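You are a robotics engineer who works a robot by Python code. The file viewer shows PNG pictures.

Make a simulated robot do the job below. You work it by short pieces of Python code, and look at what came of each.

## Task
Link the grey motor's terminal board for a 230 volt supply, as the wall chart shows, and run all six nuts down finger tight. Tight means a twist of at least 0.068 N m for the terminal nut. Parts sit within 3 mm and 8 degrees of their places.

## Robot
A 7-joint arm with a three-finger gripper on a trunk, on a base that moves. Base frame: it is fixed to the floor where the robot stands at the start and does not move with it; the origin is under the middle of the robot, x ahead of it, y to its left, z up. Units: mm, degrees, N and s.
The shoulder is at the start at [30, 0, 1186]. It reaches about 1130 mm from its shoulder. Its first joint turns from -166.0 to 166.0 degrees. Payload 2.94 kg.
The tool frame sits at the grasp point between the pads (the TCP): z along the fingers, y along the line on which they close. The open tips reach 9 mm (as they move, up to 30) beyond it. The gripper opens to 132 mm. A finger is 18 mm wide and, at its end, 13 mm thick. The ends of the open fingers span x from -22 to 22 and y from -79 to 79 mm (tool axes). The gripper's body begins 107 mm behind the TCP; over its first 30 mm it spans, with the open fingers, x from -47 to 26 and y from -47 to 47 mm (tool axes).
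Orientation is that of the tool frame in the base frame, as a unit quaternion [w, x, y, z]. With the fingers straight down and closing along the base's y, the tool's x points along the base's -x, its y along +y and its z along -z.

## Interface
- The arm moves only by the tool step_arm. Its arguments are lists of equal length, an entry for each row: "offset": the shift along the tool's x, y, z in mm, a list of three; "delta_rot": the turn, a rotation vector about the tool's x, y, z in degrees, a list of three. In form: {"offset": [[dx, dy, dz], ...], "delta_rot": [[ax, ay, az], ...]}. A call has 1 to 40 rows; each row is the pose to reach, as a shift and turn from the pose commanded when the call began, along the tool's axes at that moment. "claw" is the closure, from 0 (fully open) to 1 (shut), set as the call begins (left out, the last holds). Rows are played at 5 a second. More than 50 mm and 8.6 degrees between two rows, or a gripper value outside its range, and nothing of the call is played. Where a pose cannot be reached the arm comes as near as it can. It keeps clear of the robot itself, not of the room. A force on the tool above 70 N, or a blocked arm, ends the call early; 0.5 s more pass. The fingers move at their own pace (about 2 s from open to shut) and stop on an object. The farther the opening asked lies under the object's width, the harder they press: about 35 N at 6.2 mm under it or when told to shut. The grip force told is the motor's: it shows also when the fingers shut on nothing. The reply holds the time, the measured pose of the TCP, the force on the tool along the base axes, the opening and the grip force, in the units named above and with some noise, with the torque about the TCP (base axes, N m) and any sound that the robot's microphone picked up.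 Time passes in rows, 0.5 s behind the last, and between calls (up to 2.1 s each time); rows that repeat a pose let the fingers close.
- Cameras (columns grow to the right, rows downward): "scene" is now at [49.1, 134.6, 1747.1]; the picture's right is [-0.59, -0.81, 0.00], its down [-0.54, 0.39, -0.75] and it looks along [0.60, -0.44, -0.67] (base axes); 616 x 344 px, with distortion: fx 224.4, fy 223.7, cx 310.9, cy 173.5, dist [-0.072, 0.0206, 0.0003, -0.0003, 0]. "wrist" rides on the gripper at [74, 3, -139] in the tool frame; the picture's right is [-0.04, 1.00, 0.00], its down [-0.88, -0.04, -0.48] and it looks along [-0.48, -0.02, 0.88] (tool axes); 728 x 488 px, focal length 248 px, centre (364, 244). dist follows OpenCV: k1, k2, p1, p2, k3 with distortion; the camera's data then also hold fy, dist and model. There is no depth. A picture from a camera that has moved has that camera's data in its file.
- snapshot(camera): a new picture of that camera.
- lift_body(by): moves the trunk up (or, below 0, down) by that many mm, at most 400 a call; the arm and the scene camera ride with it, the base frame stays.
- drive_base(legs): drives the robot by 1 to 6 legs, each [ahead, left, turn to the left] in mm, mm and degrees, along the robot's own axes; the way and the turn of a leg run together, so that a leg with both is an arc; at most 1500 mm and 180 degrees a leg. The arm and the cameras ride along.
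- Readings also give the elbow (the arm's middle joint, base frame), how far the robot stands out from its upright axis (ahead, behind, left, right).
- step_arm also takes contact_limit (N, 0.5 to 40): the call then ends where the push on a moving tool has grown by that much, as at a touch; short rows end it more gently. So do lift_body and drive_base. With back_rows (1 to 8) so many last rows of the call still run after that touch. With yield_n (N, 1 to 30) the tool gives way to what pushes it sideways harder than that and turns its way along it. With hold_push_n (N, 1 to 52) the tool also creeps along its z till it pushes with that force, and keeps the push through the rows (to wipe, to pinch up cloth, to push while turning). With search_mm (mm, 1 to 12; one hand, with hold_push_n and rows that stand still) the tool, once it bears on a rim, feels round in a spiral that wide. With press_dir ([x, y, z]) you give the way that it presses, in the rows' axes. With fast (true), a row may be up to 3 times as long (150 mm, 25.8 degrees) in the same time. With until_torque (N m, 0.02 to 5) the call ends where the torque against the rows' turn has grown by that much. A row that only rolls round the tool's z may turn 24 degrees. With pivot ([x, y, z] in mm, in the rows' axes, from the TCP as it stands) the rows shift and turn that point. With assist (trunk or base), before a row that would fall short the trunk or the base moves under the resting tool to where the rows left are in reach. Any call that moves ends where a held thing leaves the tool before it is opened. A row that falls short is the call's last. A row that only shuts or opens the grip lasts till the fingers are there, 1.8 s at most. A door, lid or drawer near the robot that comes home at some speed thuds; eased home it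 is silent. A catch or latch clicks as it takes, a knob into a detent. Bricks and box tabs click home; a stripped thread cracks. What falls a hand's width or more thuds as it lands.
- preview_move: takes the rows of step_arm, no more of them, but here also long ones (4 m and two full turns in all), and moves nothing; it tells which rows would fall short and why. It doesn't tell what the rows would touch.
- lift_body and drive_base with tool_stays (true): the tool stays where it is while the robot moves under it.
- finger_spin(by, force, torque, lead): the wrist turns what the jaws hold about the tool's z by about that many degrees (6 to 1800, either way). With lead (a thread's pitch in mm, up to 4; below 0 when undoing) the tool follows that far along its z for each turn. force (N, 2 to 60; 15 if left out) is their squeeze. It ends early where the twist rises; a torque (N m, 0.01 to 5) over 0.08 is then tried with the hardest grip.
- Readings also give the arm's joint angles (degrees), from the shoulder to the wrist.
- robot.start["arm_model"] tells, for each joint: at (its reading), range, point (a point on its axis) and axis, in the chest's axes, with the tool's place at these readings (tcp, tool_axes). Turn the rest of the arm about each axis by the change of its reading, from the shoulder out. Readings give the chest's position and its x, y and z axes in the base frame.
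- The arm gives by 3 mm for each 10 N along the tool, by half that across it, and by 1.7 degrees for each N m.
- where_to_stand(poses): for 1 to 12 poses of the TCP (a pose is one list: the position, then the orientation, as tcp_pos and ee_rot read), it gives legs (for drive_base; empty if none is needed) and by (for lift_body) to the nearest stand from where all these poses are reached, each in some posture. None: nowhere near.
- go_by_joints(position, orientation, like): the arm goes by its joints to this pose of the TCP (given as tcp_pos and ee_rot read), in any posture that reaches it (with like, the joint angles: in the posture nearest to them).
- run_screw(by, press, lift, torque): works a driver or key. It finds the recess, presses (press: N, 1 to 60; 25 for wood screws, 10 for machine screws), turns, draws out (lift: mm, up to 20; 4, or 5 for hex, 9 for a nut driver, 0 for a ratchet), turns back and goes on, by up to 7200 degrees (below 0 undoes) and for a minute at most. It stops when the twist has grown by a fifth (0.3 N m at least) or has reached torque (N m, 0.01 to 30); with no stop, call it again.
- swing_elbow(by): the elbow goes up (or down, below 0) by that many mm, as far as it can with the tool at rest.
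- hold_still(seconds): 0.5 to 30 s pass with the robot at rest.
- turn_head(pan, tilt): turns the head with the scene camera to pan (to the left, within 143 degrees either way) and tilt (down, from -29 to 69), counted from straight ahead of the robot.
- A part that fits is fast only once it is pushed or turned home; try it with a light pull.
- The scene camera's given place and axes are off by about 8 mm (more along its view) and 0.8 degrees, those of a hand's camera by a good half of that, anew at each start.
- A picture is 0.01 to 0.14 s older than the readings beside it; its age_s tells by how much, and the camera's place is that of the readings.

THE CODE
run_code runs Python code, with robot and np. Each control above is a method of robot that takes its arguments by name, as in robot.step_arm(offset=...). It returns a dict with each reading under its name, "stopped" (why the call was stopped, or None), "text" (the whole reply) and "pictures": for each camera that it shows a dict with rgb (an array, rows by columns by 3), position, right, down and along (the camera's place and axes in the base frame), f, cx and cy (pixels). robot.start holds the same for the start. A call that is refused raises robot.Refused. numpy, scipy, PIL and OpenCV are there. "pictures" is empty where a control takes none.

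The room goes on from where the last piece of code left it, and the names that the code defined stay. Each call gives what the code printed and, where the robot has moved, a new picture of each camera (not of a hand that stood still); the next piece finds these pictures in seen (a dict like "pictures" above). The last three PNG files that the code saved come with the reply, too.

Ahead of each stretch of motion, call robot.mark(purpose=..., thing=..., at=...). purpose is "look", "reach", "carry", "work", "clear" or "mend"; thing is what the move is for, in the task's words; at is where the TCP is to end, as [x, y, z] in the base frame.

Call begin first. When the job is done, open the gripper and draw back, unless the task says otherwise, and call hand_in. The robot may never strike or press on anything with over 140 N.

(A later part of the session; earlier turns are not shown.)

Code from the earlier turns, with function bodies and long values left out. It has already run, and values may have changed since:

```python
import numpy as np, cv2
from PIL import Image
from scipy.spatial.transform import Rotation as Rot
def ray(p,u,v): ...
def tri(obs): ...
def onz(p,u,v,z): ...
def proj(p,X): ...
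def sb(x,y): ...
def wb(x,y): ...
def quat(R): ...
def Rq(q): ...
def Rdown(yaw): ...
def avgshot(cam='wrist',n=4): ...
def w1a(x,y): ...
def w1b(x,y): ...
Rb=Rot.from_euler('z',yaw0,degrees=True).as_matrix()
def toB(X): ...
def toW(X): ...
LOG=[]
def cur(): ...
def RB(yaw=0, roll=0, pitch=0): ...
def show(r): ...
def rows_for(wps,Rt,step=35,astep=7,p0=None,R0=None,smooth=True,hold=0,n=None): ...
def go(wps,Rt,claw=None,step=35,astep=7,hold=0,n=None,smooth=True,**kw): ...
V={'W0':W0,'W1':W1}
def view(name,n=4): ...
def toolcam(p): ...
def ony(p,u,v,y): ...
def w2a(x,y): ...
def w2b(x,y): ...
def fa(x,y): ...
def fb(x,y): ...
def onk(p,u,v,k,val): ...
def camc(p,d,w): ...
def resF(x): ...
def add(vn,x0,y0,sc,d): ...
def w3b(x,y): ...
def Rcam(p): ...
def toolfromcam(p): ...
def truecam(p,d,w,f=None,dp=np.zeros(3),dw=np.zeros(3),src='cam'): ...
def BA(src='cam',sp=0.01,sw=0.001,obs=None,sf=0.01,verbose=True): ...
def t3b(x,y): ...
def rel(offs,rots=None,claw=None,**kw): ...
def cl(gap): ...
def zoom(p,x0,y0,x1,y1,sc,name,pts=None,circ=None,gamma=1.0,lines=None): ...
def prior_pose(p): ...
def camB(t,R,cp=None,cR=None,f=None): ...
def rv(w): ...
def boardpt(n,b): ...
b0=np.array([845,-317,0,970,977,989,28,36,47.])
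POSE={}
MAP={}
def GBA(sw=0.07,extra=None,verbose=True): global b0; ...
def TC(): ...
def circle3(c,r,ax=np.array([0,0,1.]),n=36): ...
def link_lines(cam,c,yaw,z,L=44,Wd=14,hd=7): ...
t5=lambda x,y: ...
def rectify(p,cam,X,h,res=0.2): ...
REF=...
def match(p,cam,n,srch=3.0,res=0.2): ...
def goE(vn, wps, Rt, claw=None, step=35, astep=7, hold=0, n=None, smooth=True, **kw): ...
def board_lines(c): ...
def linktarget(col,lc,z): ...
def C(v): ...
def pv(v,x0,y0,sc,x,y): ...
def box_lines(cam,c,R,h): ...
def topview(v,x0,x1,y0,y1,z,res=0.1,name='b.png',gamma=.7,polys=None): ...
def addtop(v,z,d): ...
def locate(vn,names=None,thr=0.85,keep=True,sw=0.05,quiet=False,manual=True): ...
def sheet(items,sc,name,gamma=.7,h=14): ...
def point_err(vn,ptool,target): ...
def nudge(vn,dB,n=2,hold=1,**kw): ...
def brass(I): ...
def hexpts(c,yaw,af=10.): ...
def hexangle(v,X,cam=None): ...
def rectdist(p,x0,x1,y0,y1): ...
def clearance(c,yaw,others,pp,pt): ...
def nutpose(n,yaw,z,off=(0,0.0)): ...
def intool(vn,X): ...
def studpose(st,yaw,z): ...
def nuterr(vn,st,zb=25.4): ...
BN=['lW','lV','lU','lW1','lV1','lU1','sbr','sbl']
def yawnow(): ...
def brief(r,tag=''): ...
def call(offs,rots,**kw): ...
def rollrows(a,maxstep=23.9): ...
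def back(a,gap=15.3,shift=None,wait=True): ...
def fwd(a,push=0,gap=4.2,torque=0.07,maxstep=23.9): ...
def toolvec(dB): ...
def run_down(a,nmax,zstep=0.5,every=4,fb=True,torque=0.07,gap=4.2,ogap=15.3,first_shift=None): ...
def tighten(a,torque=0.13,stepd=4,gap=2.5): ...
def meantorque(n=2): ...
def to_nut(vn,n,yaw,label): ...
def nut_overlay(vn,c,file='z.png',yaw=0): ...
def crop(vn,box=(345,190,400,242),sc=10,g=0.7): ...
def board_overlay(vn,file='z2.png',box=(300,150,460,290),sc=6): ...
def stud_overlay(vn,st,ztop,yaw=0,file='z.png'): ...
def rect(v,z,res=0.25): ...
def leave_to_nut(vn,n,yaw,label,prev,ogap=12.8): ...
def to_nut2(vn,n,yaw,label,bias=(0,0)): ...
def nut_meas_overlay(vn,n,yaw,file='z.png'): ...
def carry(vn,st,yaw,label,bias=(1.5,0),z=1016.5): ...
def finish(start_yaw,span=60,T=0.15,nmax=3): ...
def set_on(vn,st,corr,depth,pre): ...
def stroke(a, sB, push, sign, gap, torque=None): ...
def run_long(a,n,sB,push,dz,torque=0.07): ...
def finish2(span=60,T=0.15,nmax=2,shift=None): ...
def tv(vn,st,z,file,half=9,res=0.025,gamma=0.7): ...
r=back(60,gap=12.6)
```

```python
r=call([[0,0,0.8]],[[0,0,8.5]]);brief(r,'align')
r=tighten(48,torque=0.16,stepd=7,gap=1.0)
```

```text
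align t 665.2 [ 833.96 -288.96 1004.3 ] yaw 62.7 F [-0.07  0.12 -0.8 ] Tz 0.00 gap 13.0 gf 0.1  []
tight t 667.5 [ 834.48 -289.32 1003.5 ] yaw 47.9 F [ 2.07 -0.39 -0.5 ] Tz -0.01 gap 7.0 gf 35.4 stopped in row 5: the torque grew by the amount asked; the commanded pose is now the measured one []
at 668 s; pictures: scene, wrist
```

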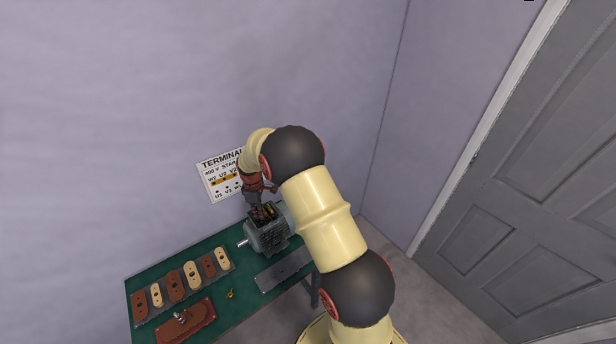

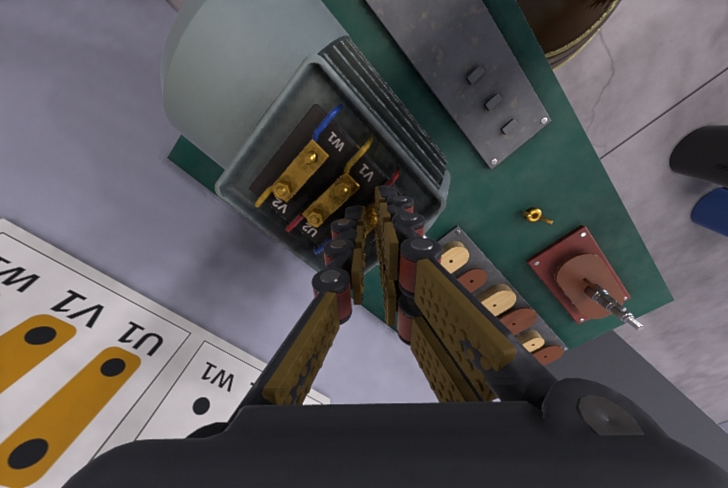

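```python
r=call([[0,0,0]]*2,[[0,0,6],[0,0,12]],until_torque=0.3);brief(r,'tight')
```

```text
tight t 668.4 [ 834.3  -289.58 1003.5 ] yaw 36.5 F [-1.81  0.21  1.2 ] Tz 0.14 gap 7.0 gf 34.8  []
at 668 s; pictures: scene, wrist
```

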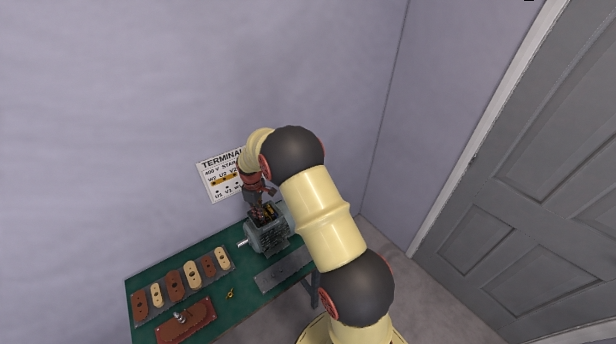

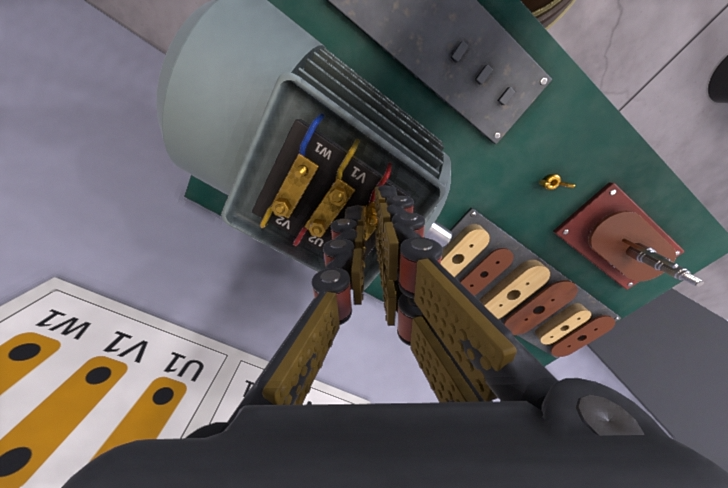

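```python
for nme,l in (('lV2',-340.3),('lU2',-312.3),('lW2',-284.3)):
    MAP[nme]=np.array([877.5,l,970.5]);REF[nme]=['E4',(4.5,6.5)]
BN2=BN+['lV2','lU2','lW2']
I=rectify(V['E4'],C('E4'),np.array([877.5,-312,970.5]),(10,42),0.1);Image.fromarray(np.clip(I*1.5,0,255).astype(np.uint8)).save('z.png')
for vn in ['C4','C8','C11','B6','E10','E7','D4']:
    out=[]
    for nme in ('lV2','lU2','lW2'):
        uv,sc=match(V[vn],C(vn),nme)
        if uv is not None and sc>0.8: out.append((nme,round(sc,2),(onz(C(vn),uv,970.5)-MAP[nme])[:2].round(2)))
    print(vn,out)
```

```text
Traceback (most recent call last):
  File "code149", line 9, in <module>
    if uv is not None and sc>0.8: out.append((nme,round(sc,2),(onz(C(vn),uv,970.5)-MAP[nme])[:2].round(2)))
                                                               ~~~^^^^^^^^^^^^^^^^
TypeError: onz() missing 1 required positional argument: 'z'
at 668 s; pictures: z.png
```

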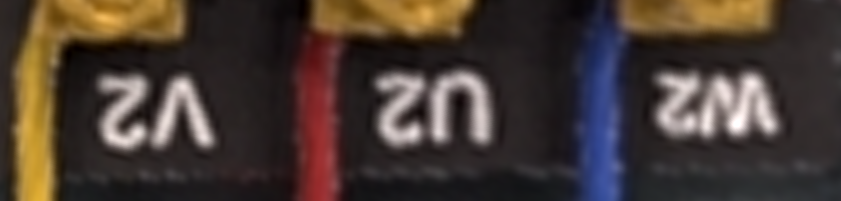

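```python
for nme,l in (('lV2',-338.6),('lU2',-310.6),('lW2',-282.6)):
    MAP[nme]=np.array([878.3,l,970.5]);REF[nme]=['E4',(4.5,7)]
for vn in ['C4','C8','C11','B6','E10','E7','D4']:
    out=[]
    for nme in ('lV2','lU2','lW2'):
        uv,sc=match(V[vn],C(vn),nme)
        if uv is not None and sc>0.8: out.append((nme,round(sc,2),(onz(C(vn),uv[0],uv[1],970.5)-MAP[nme])[:2].round(2)))
    print(vn,out)
```

```text
C4 [('lU2', 0.97, array([-0.1 ,  0.06])), ('lW2', 0.94, array([-0.15,  0.04]))]
C8 [('lU2', 0.98, array([-0.17,  0.22])), ('lW2', 0.93, array([-0.34,  0.17]))]
C11 [('lU2', 0.98, array([ 0.05, -0.  ])), ('lW2', 0.95, array([-0.01, -0.  ]))]
B6 [('lW2', 0.96, array([-0.21,  0.07]))]
E10 [('lV2', 0.99, array([ 0.15, -0.03])), ('lU2', 0.98, array([0.17, 0.01]))]
E7 [('lV2', 0.98, array([-0.06,  0.1 ])), ('lU2', 0.98, array([-0.06,  0.04])), ('lW2', 0.97, array([-0.16,  0.08]))]
D4 [('lV2', 0.98, array([-0.12,  0.03]))]
at 668 s; pictures: none, as the robot has not moved
```

```python
BN=BN2
view('E11');locate('E11',BN,keep=False)
leave_to_nut('E11','n1',91.4,'sixth nut','fifth nut on stud U1')
view('E12');locate('E12',BN,keep=False)
board_overlay('E12',box=(260,120,440,280),sc=5)
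r=to_nut2('E12','n1',91.4,'sixth nut',bias=(-1.3,-0.5))
view('F1');locate('F1',['sbr','sbl','sfr','sfl'],keep=False,thr=0.8)
print(intool('F1',MAP['n1']))
nut_meas_overlay('F1','n1',91.4)
```

```text
E11 pose [ 834.14 -289.17 1003.84] rot [-0.26 -0.32 36.44] corr [-0.63  0.29  0.02] used [('lW', 0.96), ('lV', 0.96), ('lW1', 0.96), ('lV1', 0.97), ('lV2', 0.89), ('lU2', 0.87)] cost 1.5
clear t 670.1 [ 833.57 -288.13 1028.5 ] yaw 36.2 F [0.43 0.4  0.1 ] Tz 0.00 gap 13.2 gf 0.2  []
E12 pose [ 833.76 -288.25 1029.43] rot [-0.36 -0.2  36.24] corr [-0.23  0.12  0.26] used [('lW', 0.97), ('lV', 0.98), ('lW1', 0.97), ('lV1', 0.98), ('lU1', 0.86), ('lV2', 0.91), ('lU2', 0.88)] cost 0.8
t 673.6 B [ 661.8  -439.13  814.4 ] rot [-0.02 -0.13 90.99] F [ 0.67 -0.19  0.7 ] T [ 0.01 -0.    0.02] gap 17.3 gf 0.0 stop None
    ['mean force: [-0.05, -0.04, -0.37]', "joints allow a turn about the tool's z of: [280.0, -50.0]"]
F1 pose [ 662.05 -439.56  814.65] rot [ 0.   -0.19 91.01] corr [0. 0. 0.] used [] cost 0.0
[ 0.2  -1.63 31.47]
at 674 s; pictures: scene, wrist, z2.png, z.png
```

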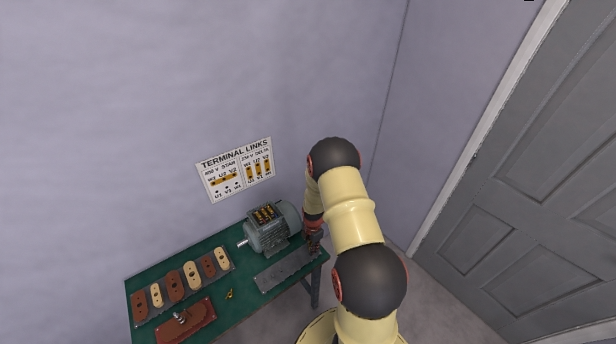

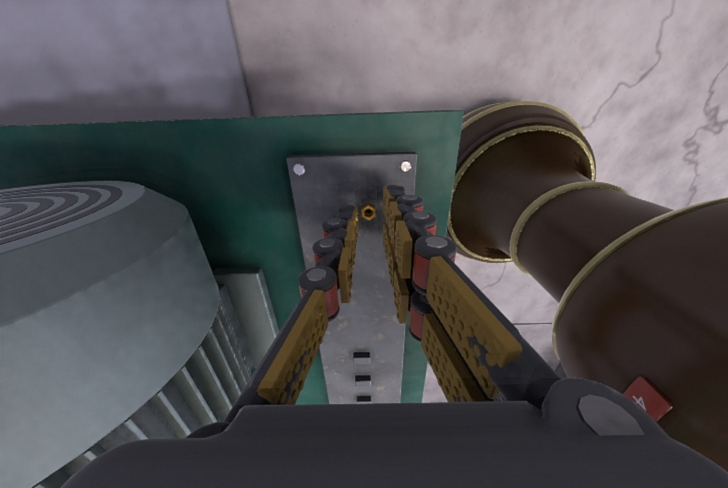

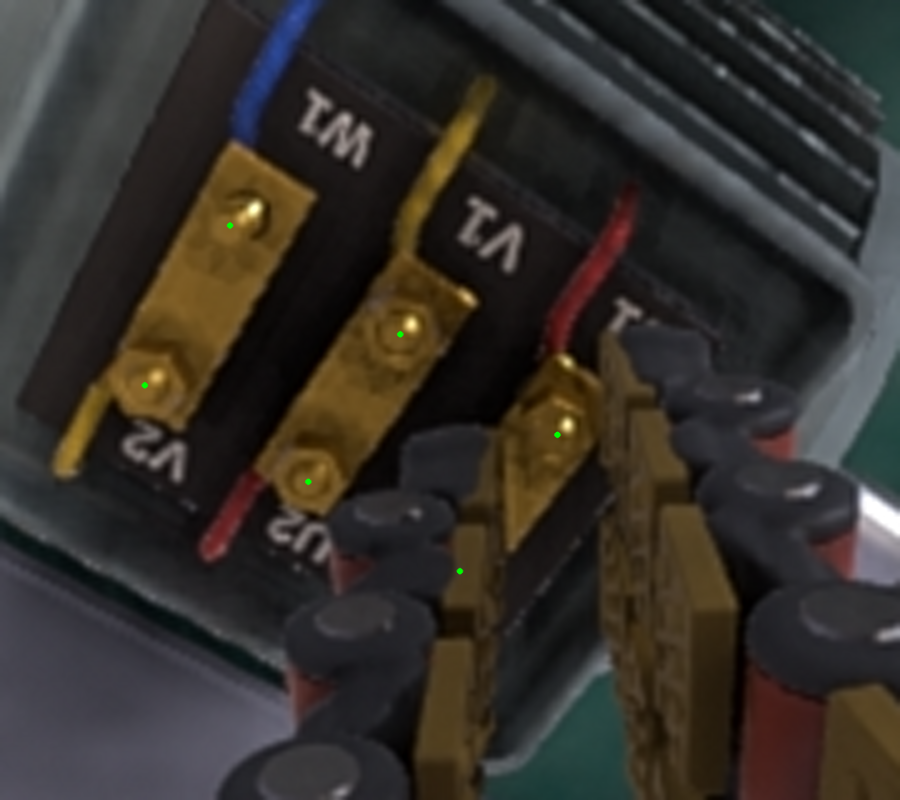

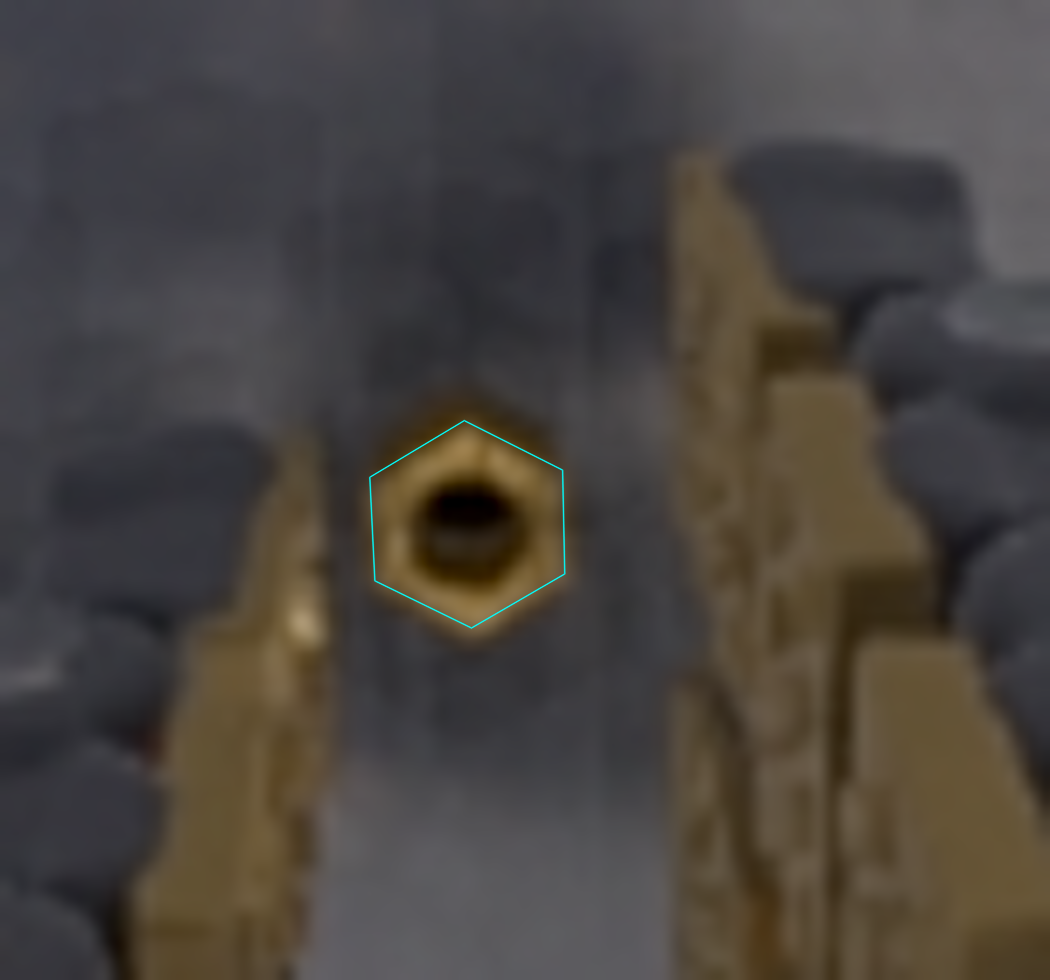

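```python
d=[0.0,-1.6,14.1]
r=rel([[0,d[1],4],[0,d[1],10],d,d])
view('F2');locate('F2',['sbr','sbl','sfr','sfl'],keep=False,thr=0.8)
print(intool('F2',MAP['n1']))
nut_overlay('F2',[-0.2,0.4,17.2])
print(r['joint angles'])
```

```text
t 674.6 B [ 664.68 -439.23  801.  ] rot [ 0.11 -0.14 90.99] F [-0.7  0.1  0.1] T [ 0.02 -0.02  0.  ] gap 17.3 gf 0.0 stop None
    ["joints allow a turn about the tool's z of: [280.0, -50.0]"]
F2 pose [ 663.93 -439.27  800.5 ] rot [ 0.07 -0.13 90.96] corr [0. 0. 0.] used [] cost 0.0
[ 0.42  0.2  17.33]
[24.5, 20.0, 46.3, 94.7, 0.7, 18.8, -115.9]
at 675 s; pictures: scene, wrist, z.png
```

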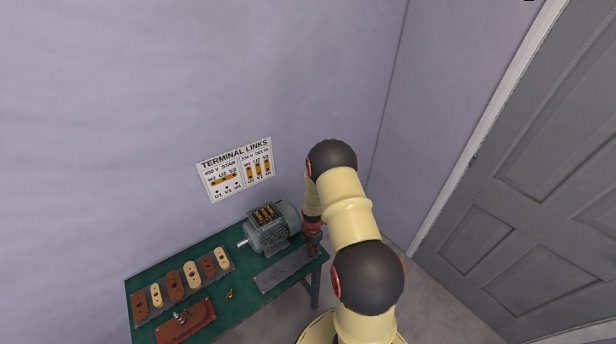

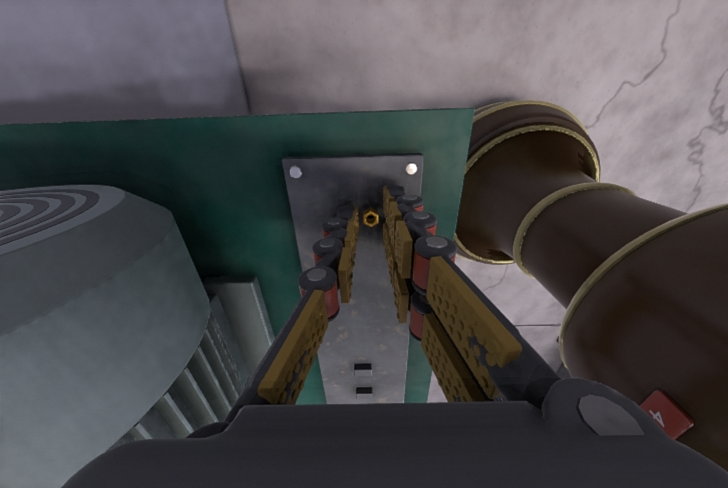

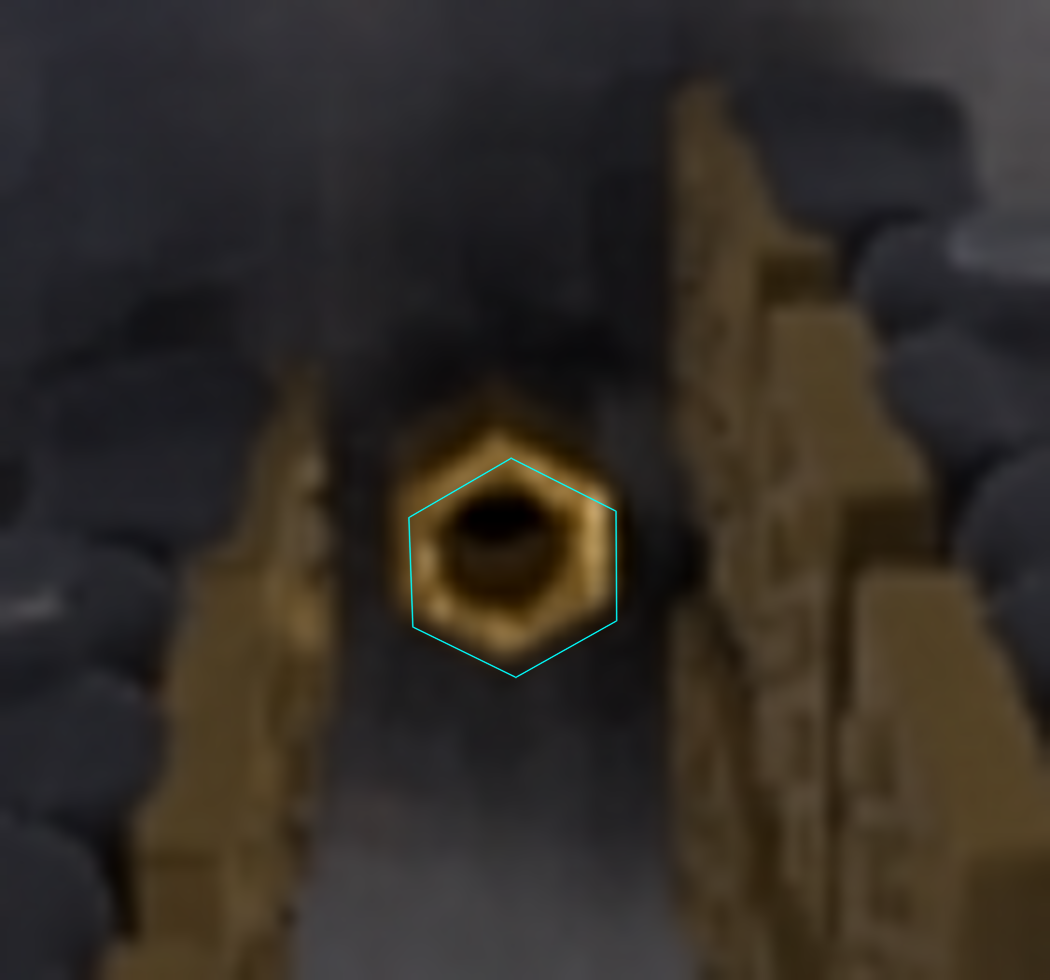

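```python
r=call([[0.8,-0.2,0.1]],[[0,0,0]]);brief(r,'shift')
view('F2b')
nut_overlay('F2b',[-0.2,0.4,17.2],file='z0.png')
r=rel([[0,0,0]]*2,claw=cl(5.0))
view('F3');locate('F3',['sbr','sbl','sfr','sfl'],keep=False,thr=0.8)
nut_overlay('F3',[0.2,0.95,16.8])
print(robot.start['arm_model'])
for r_ in LOG:
    p=toB(r_['tcp_pos'])
    if 466<r_['time_s']<472 or 650<r_['time_s']<653: print(r_['time_s'],p,r_['joint angles'],Rot.from_matrix(Rb.T@Rq(r_['ee_rot'])@np.diag([-1.,1,-1])).as_rotvec(degrees=True)[2])
```

```text
shift t 675.1 [ 664.2  -439.09  801.7 ] yaw 91.0 F [-0.77  0.22 -0.4 ] Tz 0.00 gap 17.3 gf 0.0  []
t 676.3 B [ 663.95 -439.23  800.6 ] rot [ 0.11 -0.14 90.99] F [0.55 0.47 0.3 ] T [0.02 0.03 0.  ] gap 7.1 gf 23.4 stop None
    ['mean force: [-0.09, 0.22, 0.08]', "joints allow a turn about the tool's z of: [280.0, -50.0]"]
F3 pose [ 664.34 -439.62  800.19] rot [ 0.11 -0.19 90.97] corr [0. 0. 0.] used [] cost 0.0
{'at': [32.76, -2.44, 20.01, 104.55, 0.07, 57.78, -32.81], 'range': [[-164.0, 164.0], [-84.0, 118.0], [-26.0, 95.0], [2.0, 147.0], [-164.0, 164.0], [-115.0, 115.0], [-172.0, 172.0]], 'point': [[27.0, 0.7, -176.8], [26.5, 0.8, 1.2], [17.8, 6.1, 224.5], [107.3, -51.8, 425.4], [220.1, -124.3, 390.8], [420.4, -253.0, 242.2], [420.8, -253.1, 172.2]], 'axis': [[0.003, -0.0006, -1.0], [0.5412, 0.8409, 0.0011], [0.5412, 0.8409, 0.0011], [0.5412, 0.8409, 0.0011], [0.7138, -0.4587, -0.5293], [0.5417, 0.8406, 0.0021], [0.0049, -0.0007, -1.0]], 'slides': [False, False, False, False, False, False, False], 'tcp': [421.7, -253.2, -25.8], 'tool_axes': [[-1.0, -0.0001, -0.0049], [-0.0001, 1.0, -0.0007], [0.0049, -0.0007, -1.0]]}
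467.9 [ 860.53 -343.6  1004.4 ] [9.2, 22.5, 28.1, 78.2, 0.1, 50.9, 126.0] -134.91758172284392
469.7 [ 862.15 -342.3  1004.9 ] [9.3, 22.4, 28.1, 78.3, 0.5, 50.7, 145.8] -155.24964933338495
471.4 [ 861.57 -342.13 1004.9 ] [9.2, 22.4, 28.1, 78.2, 0.1, 50.9, 85.6] -94.5546229803683
652.0 [ 833.29 -287.31 1001.5 ] [4.5, 18.0, 29.9, 83.7, 0.1, 47.9, -90.7] 86.34031903946808
at 676 s; pictures: scene, wrist, z0.png, z.png
```

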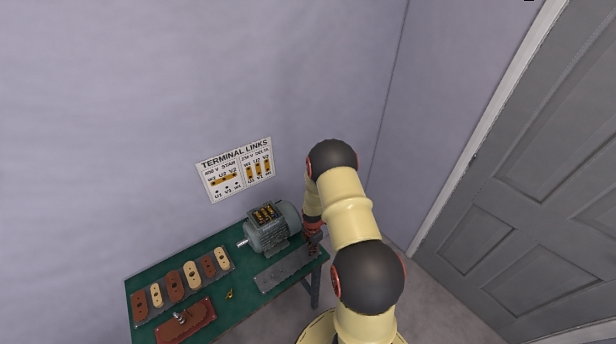

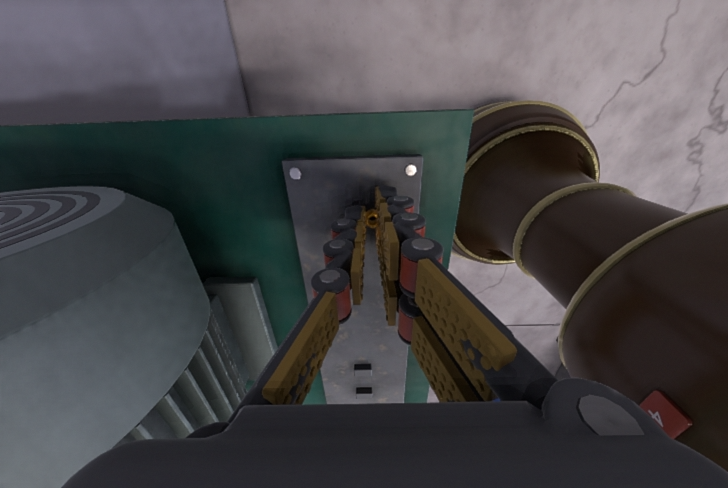

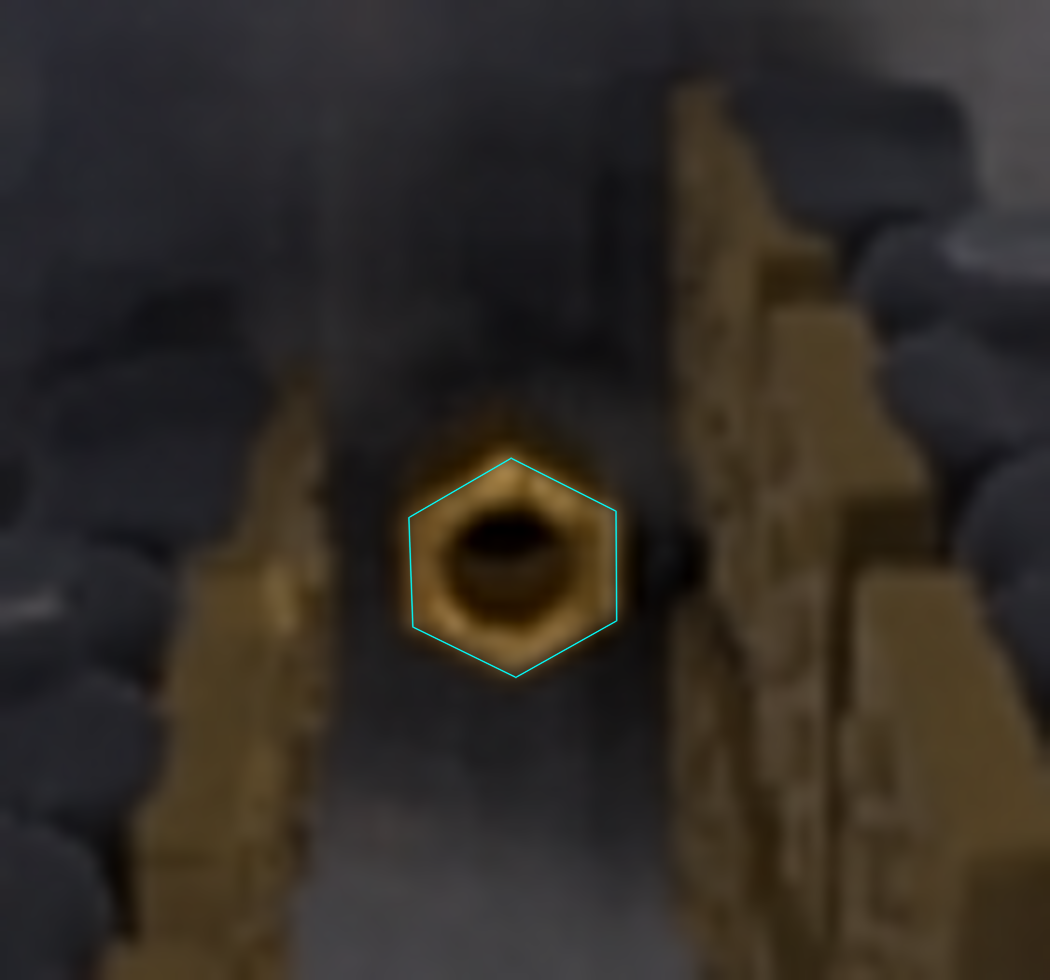

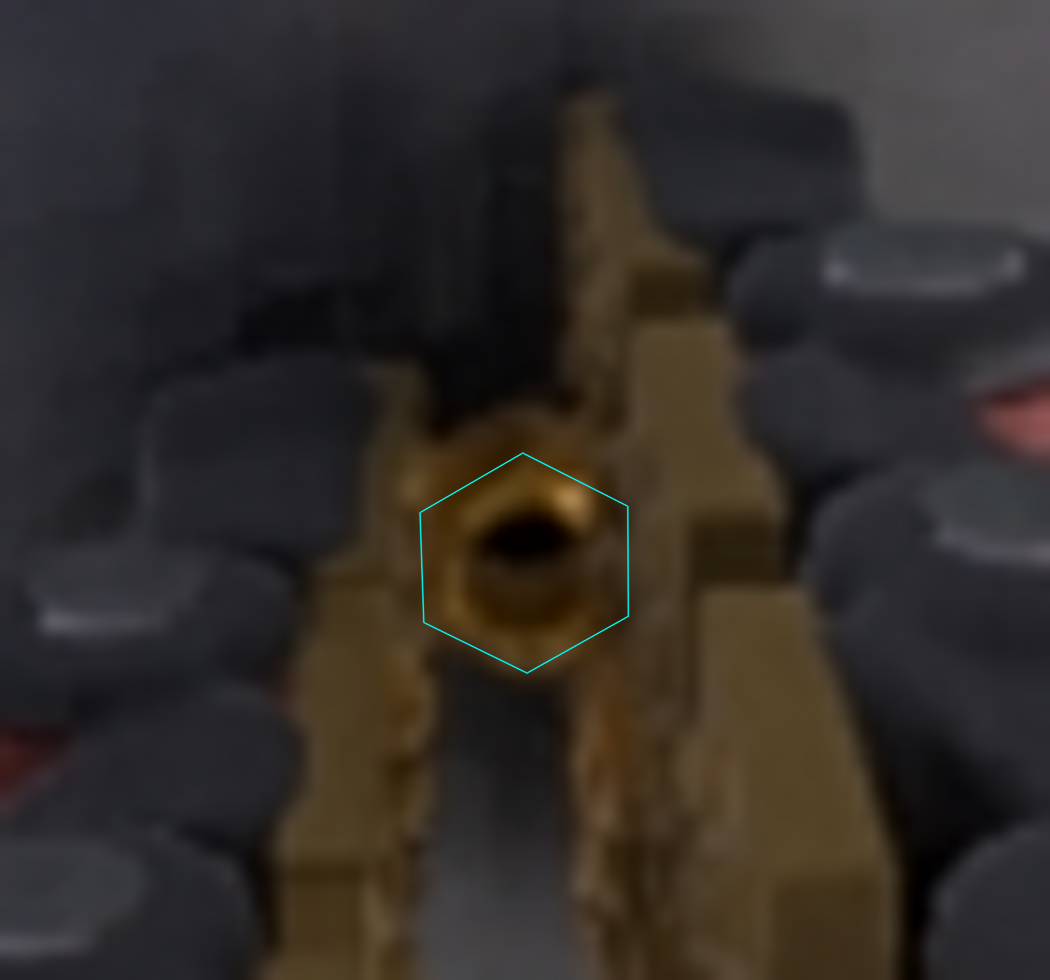

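```python
r=carry('F3','W1',154,'sixth nut to stud W1',bias=(1.0,0.3))
view('F4');locate('F4',BN,keep=False)
print('err',nuterr('F4','W1',24.3),r['joint angles'])
board_overlay('F4',box=(250,130,430,290),sc=5)
nut_overlay('F4',[0.2,0.95,16.8])
```

```text
t 680.0 B [ 833.11 -342.71 1013.8 ] rot [ -0.18  -0.13 154.02] F [-0.43 -0.4  -0.7 ] T [-0.02 -0.02 -0.01] gap 7.1 gf 23.8 stop None
    ['mean force: [0.37, -0.3, -0.47]', "joints allow a turn about the tool's z of: [330.0, 0.0]"]
F4 pose [ 834.21 -343.13 1014.83] rot [ -0.18  -0.19 154.06] corr [-0.12  0.64  0.58] used [('lU', 0.92), ('lU1', 0.9), ('lV2', 0.99), ('lU2', 0.98), ('lW2', 0.96)] cost 2.0
err [-0.94 -0.09 -2.36] [9.7, 18.3, 29.0, 82.5, 0.3, 49.8, -163.6]
at 680 s; pictures: scene, wrist, z2.png, z.png
```

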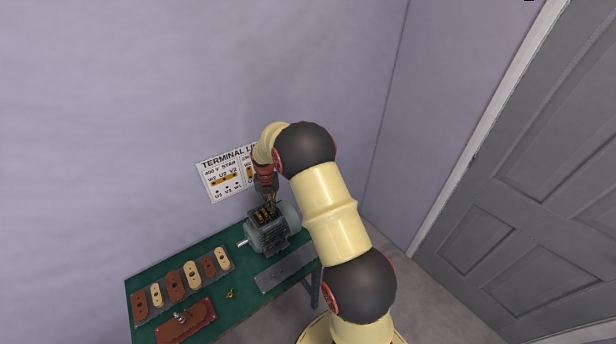

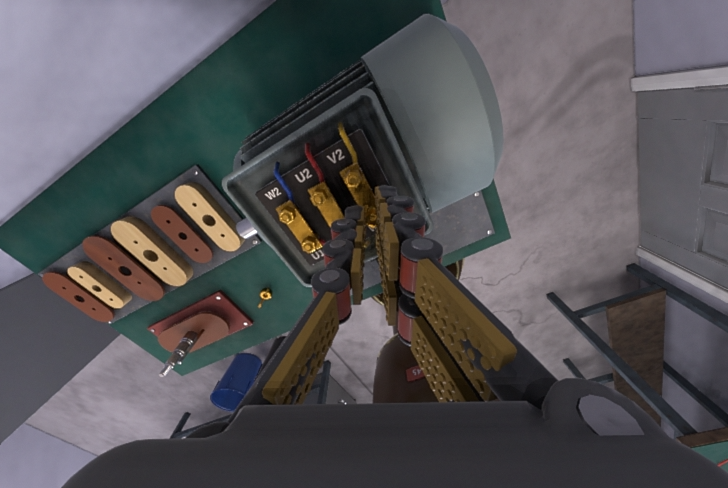

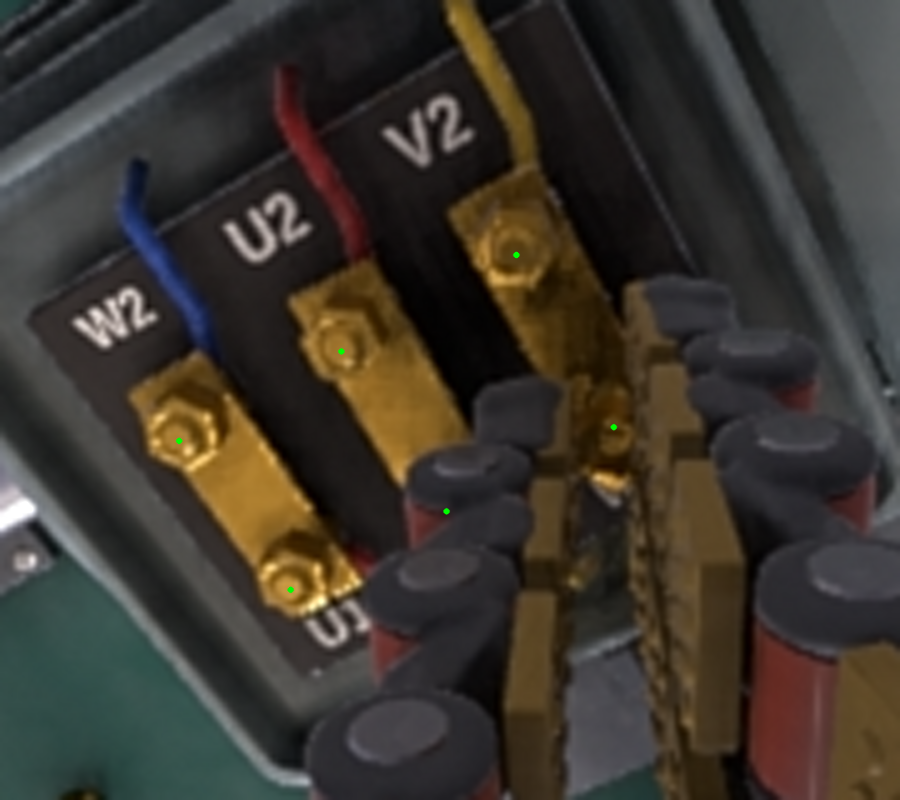

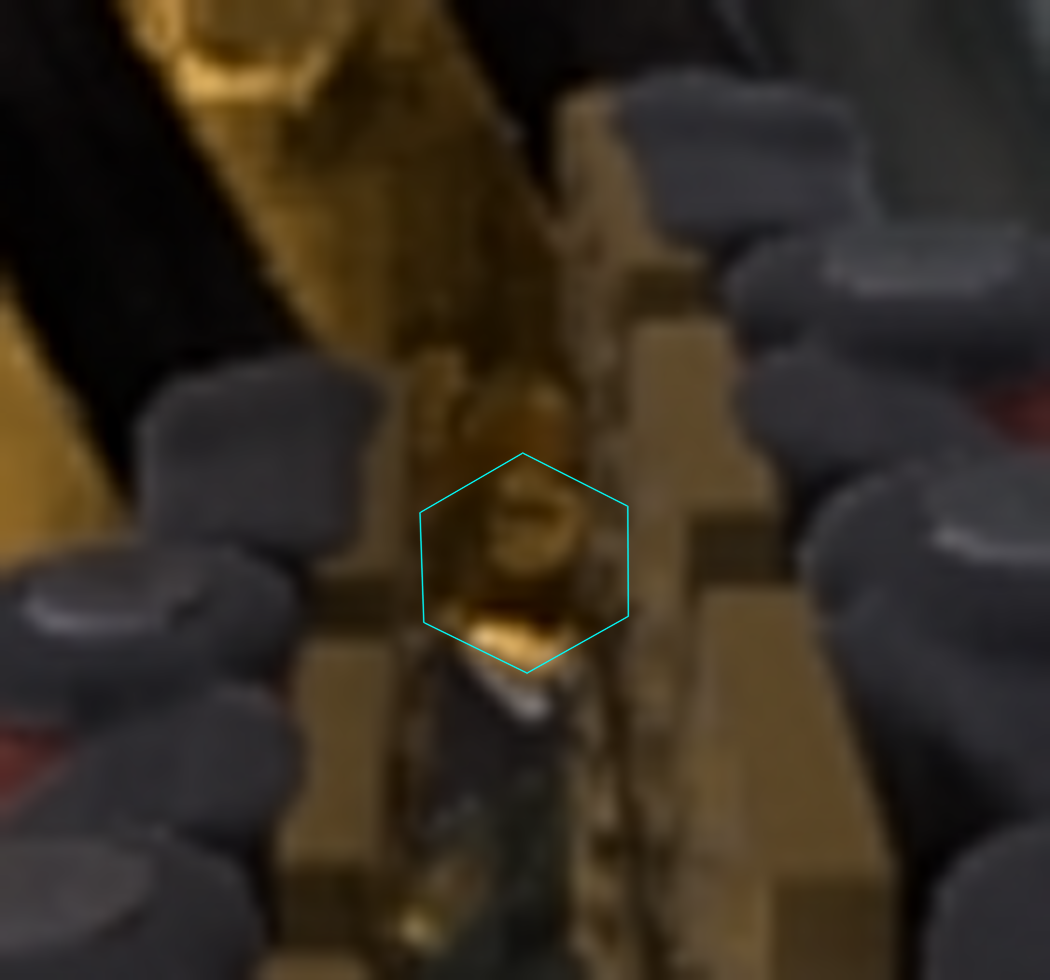

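```python
def set_on(vn,st,corr,depth,pre):
    R=POSE[vn][1]
    zs=list(np.arange(2,depth,2))+[depth]
    r=rel([R.T@np.array([corr[0],corr[1],-z]) for z in zs],contact_limit=2.5)
    view(pre+'a');locate(pre+'a',BN,keep=False)
    e=nuterr(pre+'a',st,24.3);print('err',e);e=e-np.array([-0.5,0.35,0])
    if e[2]>1.2 and np.hypot(e[0],e[1])<1.3:
        d=POSE[pre+'a'][1].T@np.array([e[0]*0.4,e[1]*0.4,0])
        r=rel([d]*7,hold_push_n=3)
        view(pre+'b');locate(pre+'b',BN,keep=False);print('err',nuterr(pre+'b',st,24.3))
        print('mean force B',toB(r['mean force']))
        nut_overlay(pre+'b',[0.2,0.95,16.8])
set_on('F4','W1',(-0.4,-0.2),8,'F5')
```

```text
t 681.2 B [ 835.07 -342.76 1007.9 ] rot [ -0.18  -0.13 154.02] F [ 1.32 -0.48 -0.9 ] T [-0.05  0.08 -0.04] gap 7.1 gf 23.3 stop None
    ["joints allow a turn about the tool's z of: [330.0, 0.0]"]
F5a pose [ 833.73 -343.33 1008.42] rot [ -0.16  -0.16 154.06] corr [-1.02 -0.07  0.56] used [('lU', 0.93), ('lU1', 0.93), ('lV2', 0.98), ('lU2', 0.97), ('lW2', 0.96)] cost 2.7
err [-0.46  0.12  4.05]
t 682.8 B [ 834.66 -342.74 1006.7 ] rot [ -0.54  -0.4  154.01] F [3.38 0.9  3.4 ] T [-0.03 -0.02  0.  ] gap 7.1 gf 23.6 stop None
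    ['mean force: [2.99, 1.95, 2.48]', "joints allow a turn about the tool's z of: [330.0, 0.0]"]
F5b pose [ 834.04 -343.17 1006.49] rot [ -0.56  -0.35 154.05] corr [-0.84  0.02  0.48] used [('lU', 0.93), ('lU1', 0.92), ('lV2', 0.98), ('lU2', 0.97), ('lW2', 0.96)] cost 2.0
err [-0.9  -0.06  5.99]
mean force B [3.41 1.05 2.48]
at 683 s; pictures: scene, wrist, z.png
```

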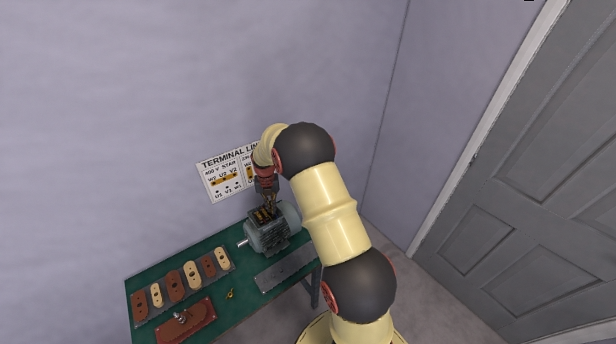

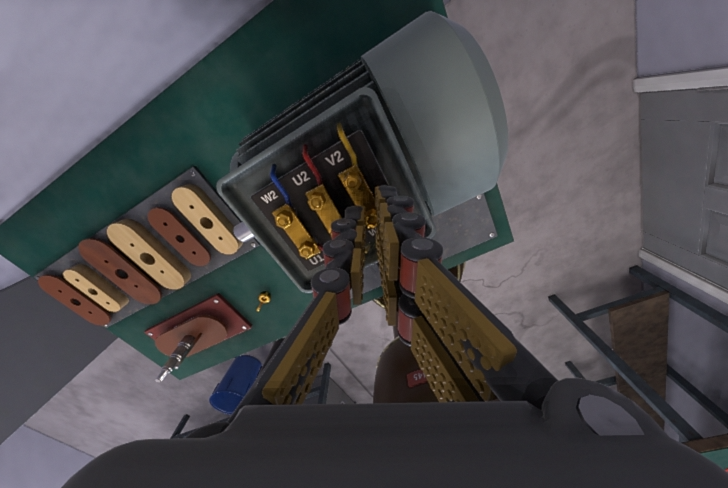

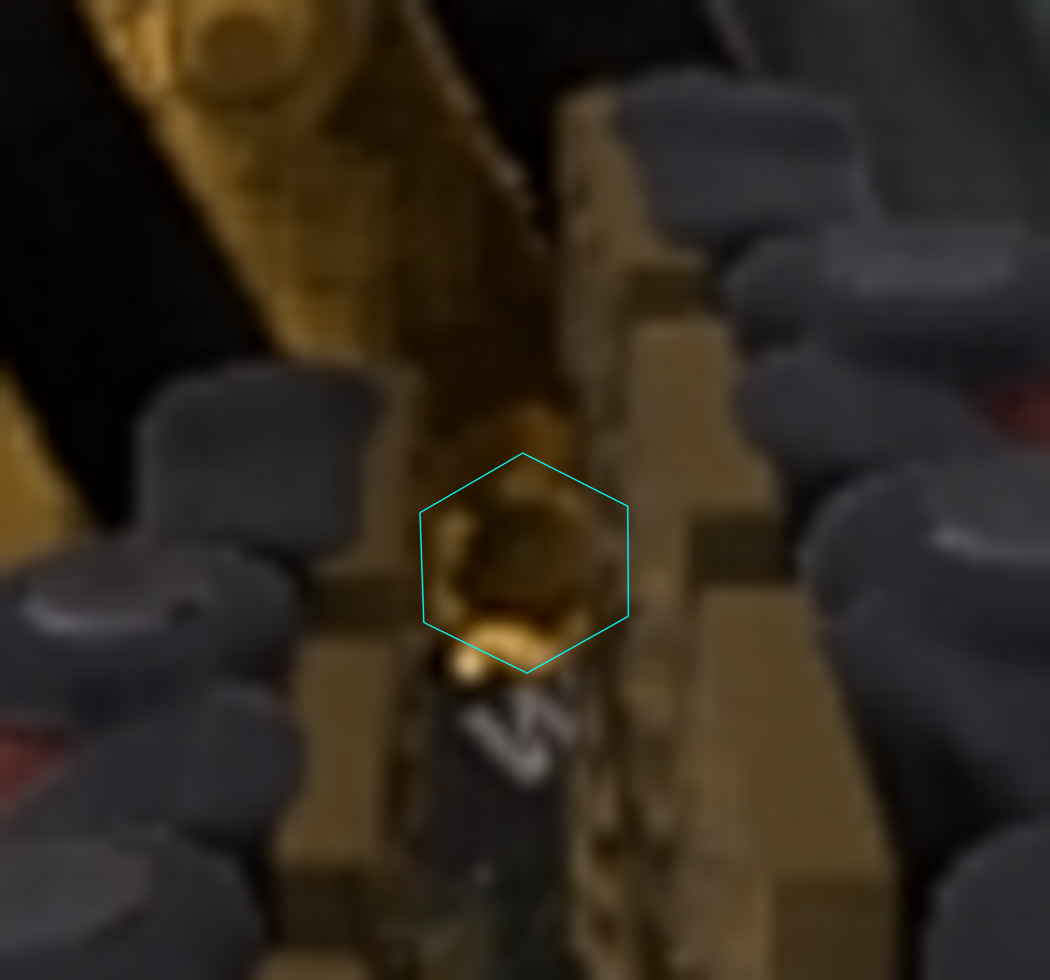

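```python
robot.mark(purpose="work",thing="sixth nut on stud W1",at=toW([834.3,-343.4,1004]).tolist())
sh=toolvec([0.65,-0.2,0])+np.array([0,0,0.15])
r=call([sh]*4,[[0,0,8],[0,0,26],[0,0,43],[0,0,60]],until_torque=0.07);brief(r,'fwd ')
if not r['stopped']:
    r=back(60,gap=12.6,shift=[0,0,-1.2]);brief(r,'back')
view('F6');locate('F6',BN,keep=False)
print('err',nuterr('F6','W1',24.3))
stud_overlay('F6','W1',989.8,154)
```

```text
fwd  t 684.0 [ 835.29 -344.17 1006.7 ] yaw 94.2 F [ 4.22 -0.17  1.6 ] Tz 0.00 gap 7.1 gf 23.4  []
back t 686.1 [ 833.14 -342.62 1005.6 ] yaw 154.2 F [-0.12 -0.8   0.1 ] Tz 0.01 gap 13.5 gf 0.1  []
F6 pose [ 833.17 -343.59 1005.31] rot [  0.06  -0.04 154.29] corr [-0.22 -0.51  0.01] used [('lV2', 0.98), ('lU2', 0.98), ('lW2', 0.95)] cost 1.0
err [0.18 0.4  7.16]
at 686 s; pictures: scene, wrist, z.png
```

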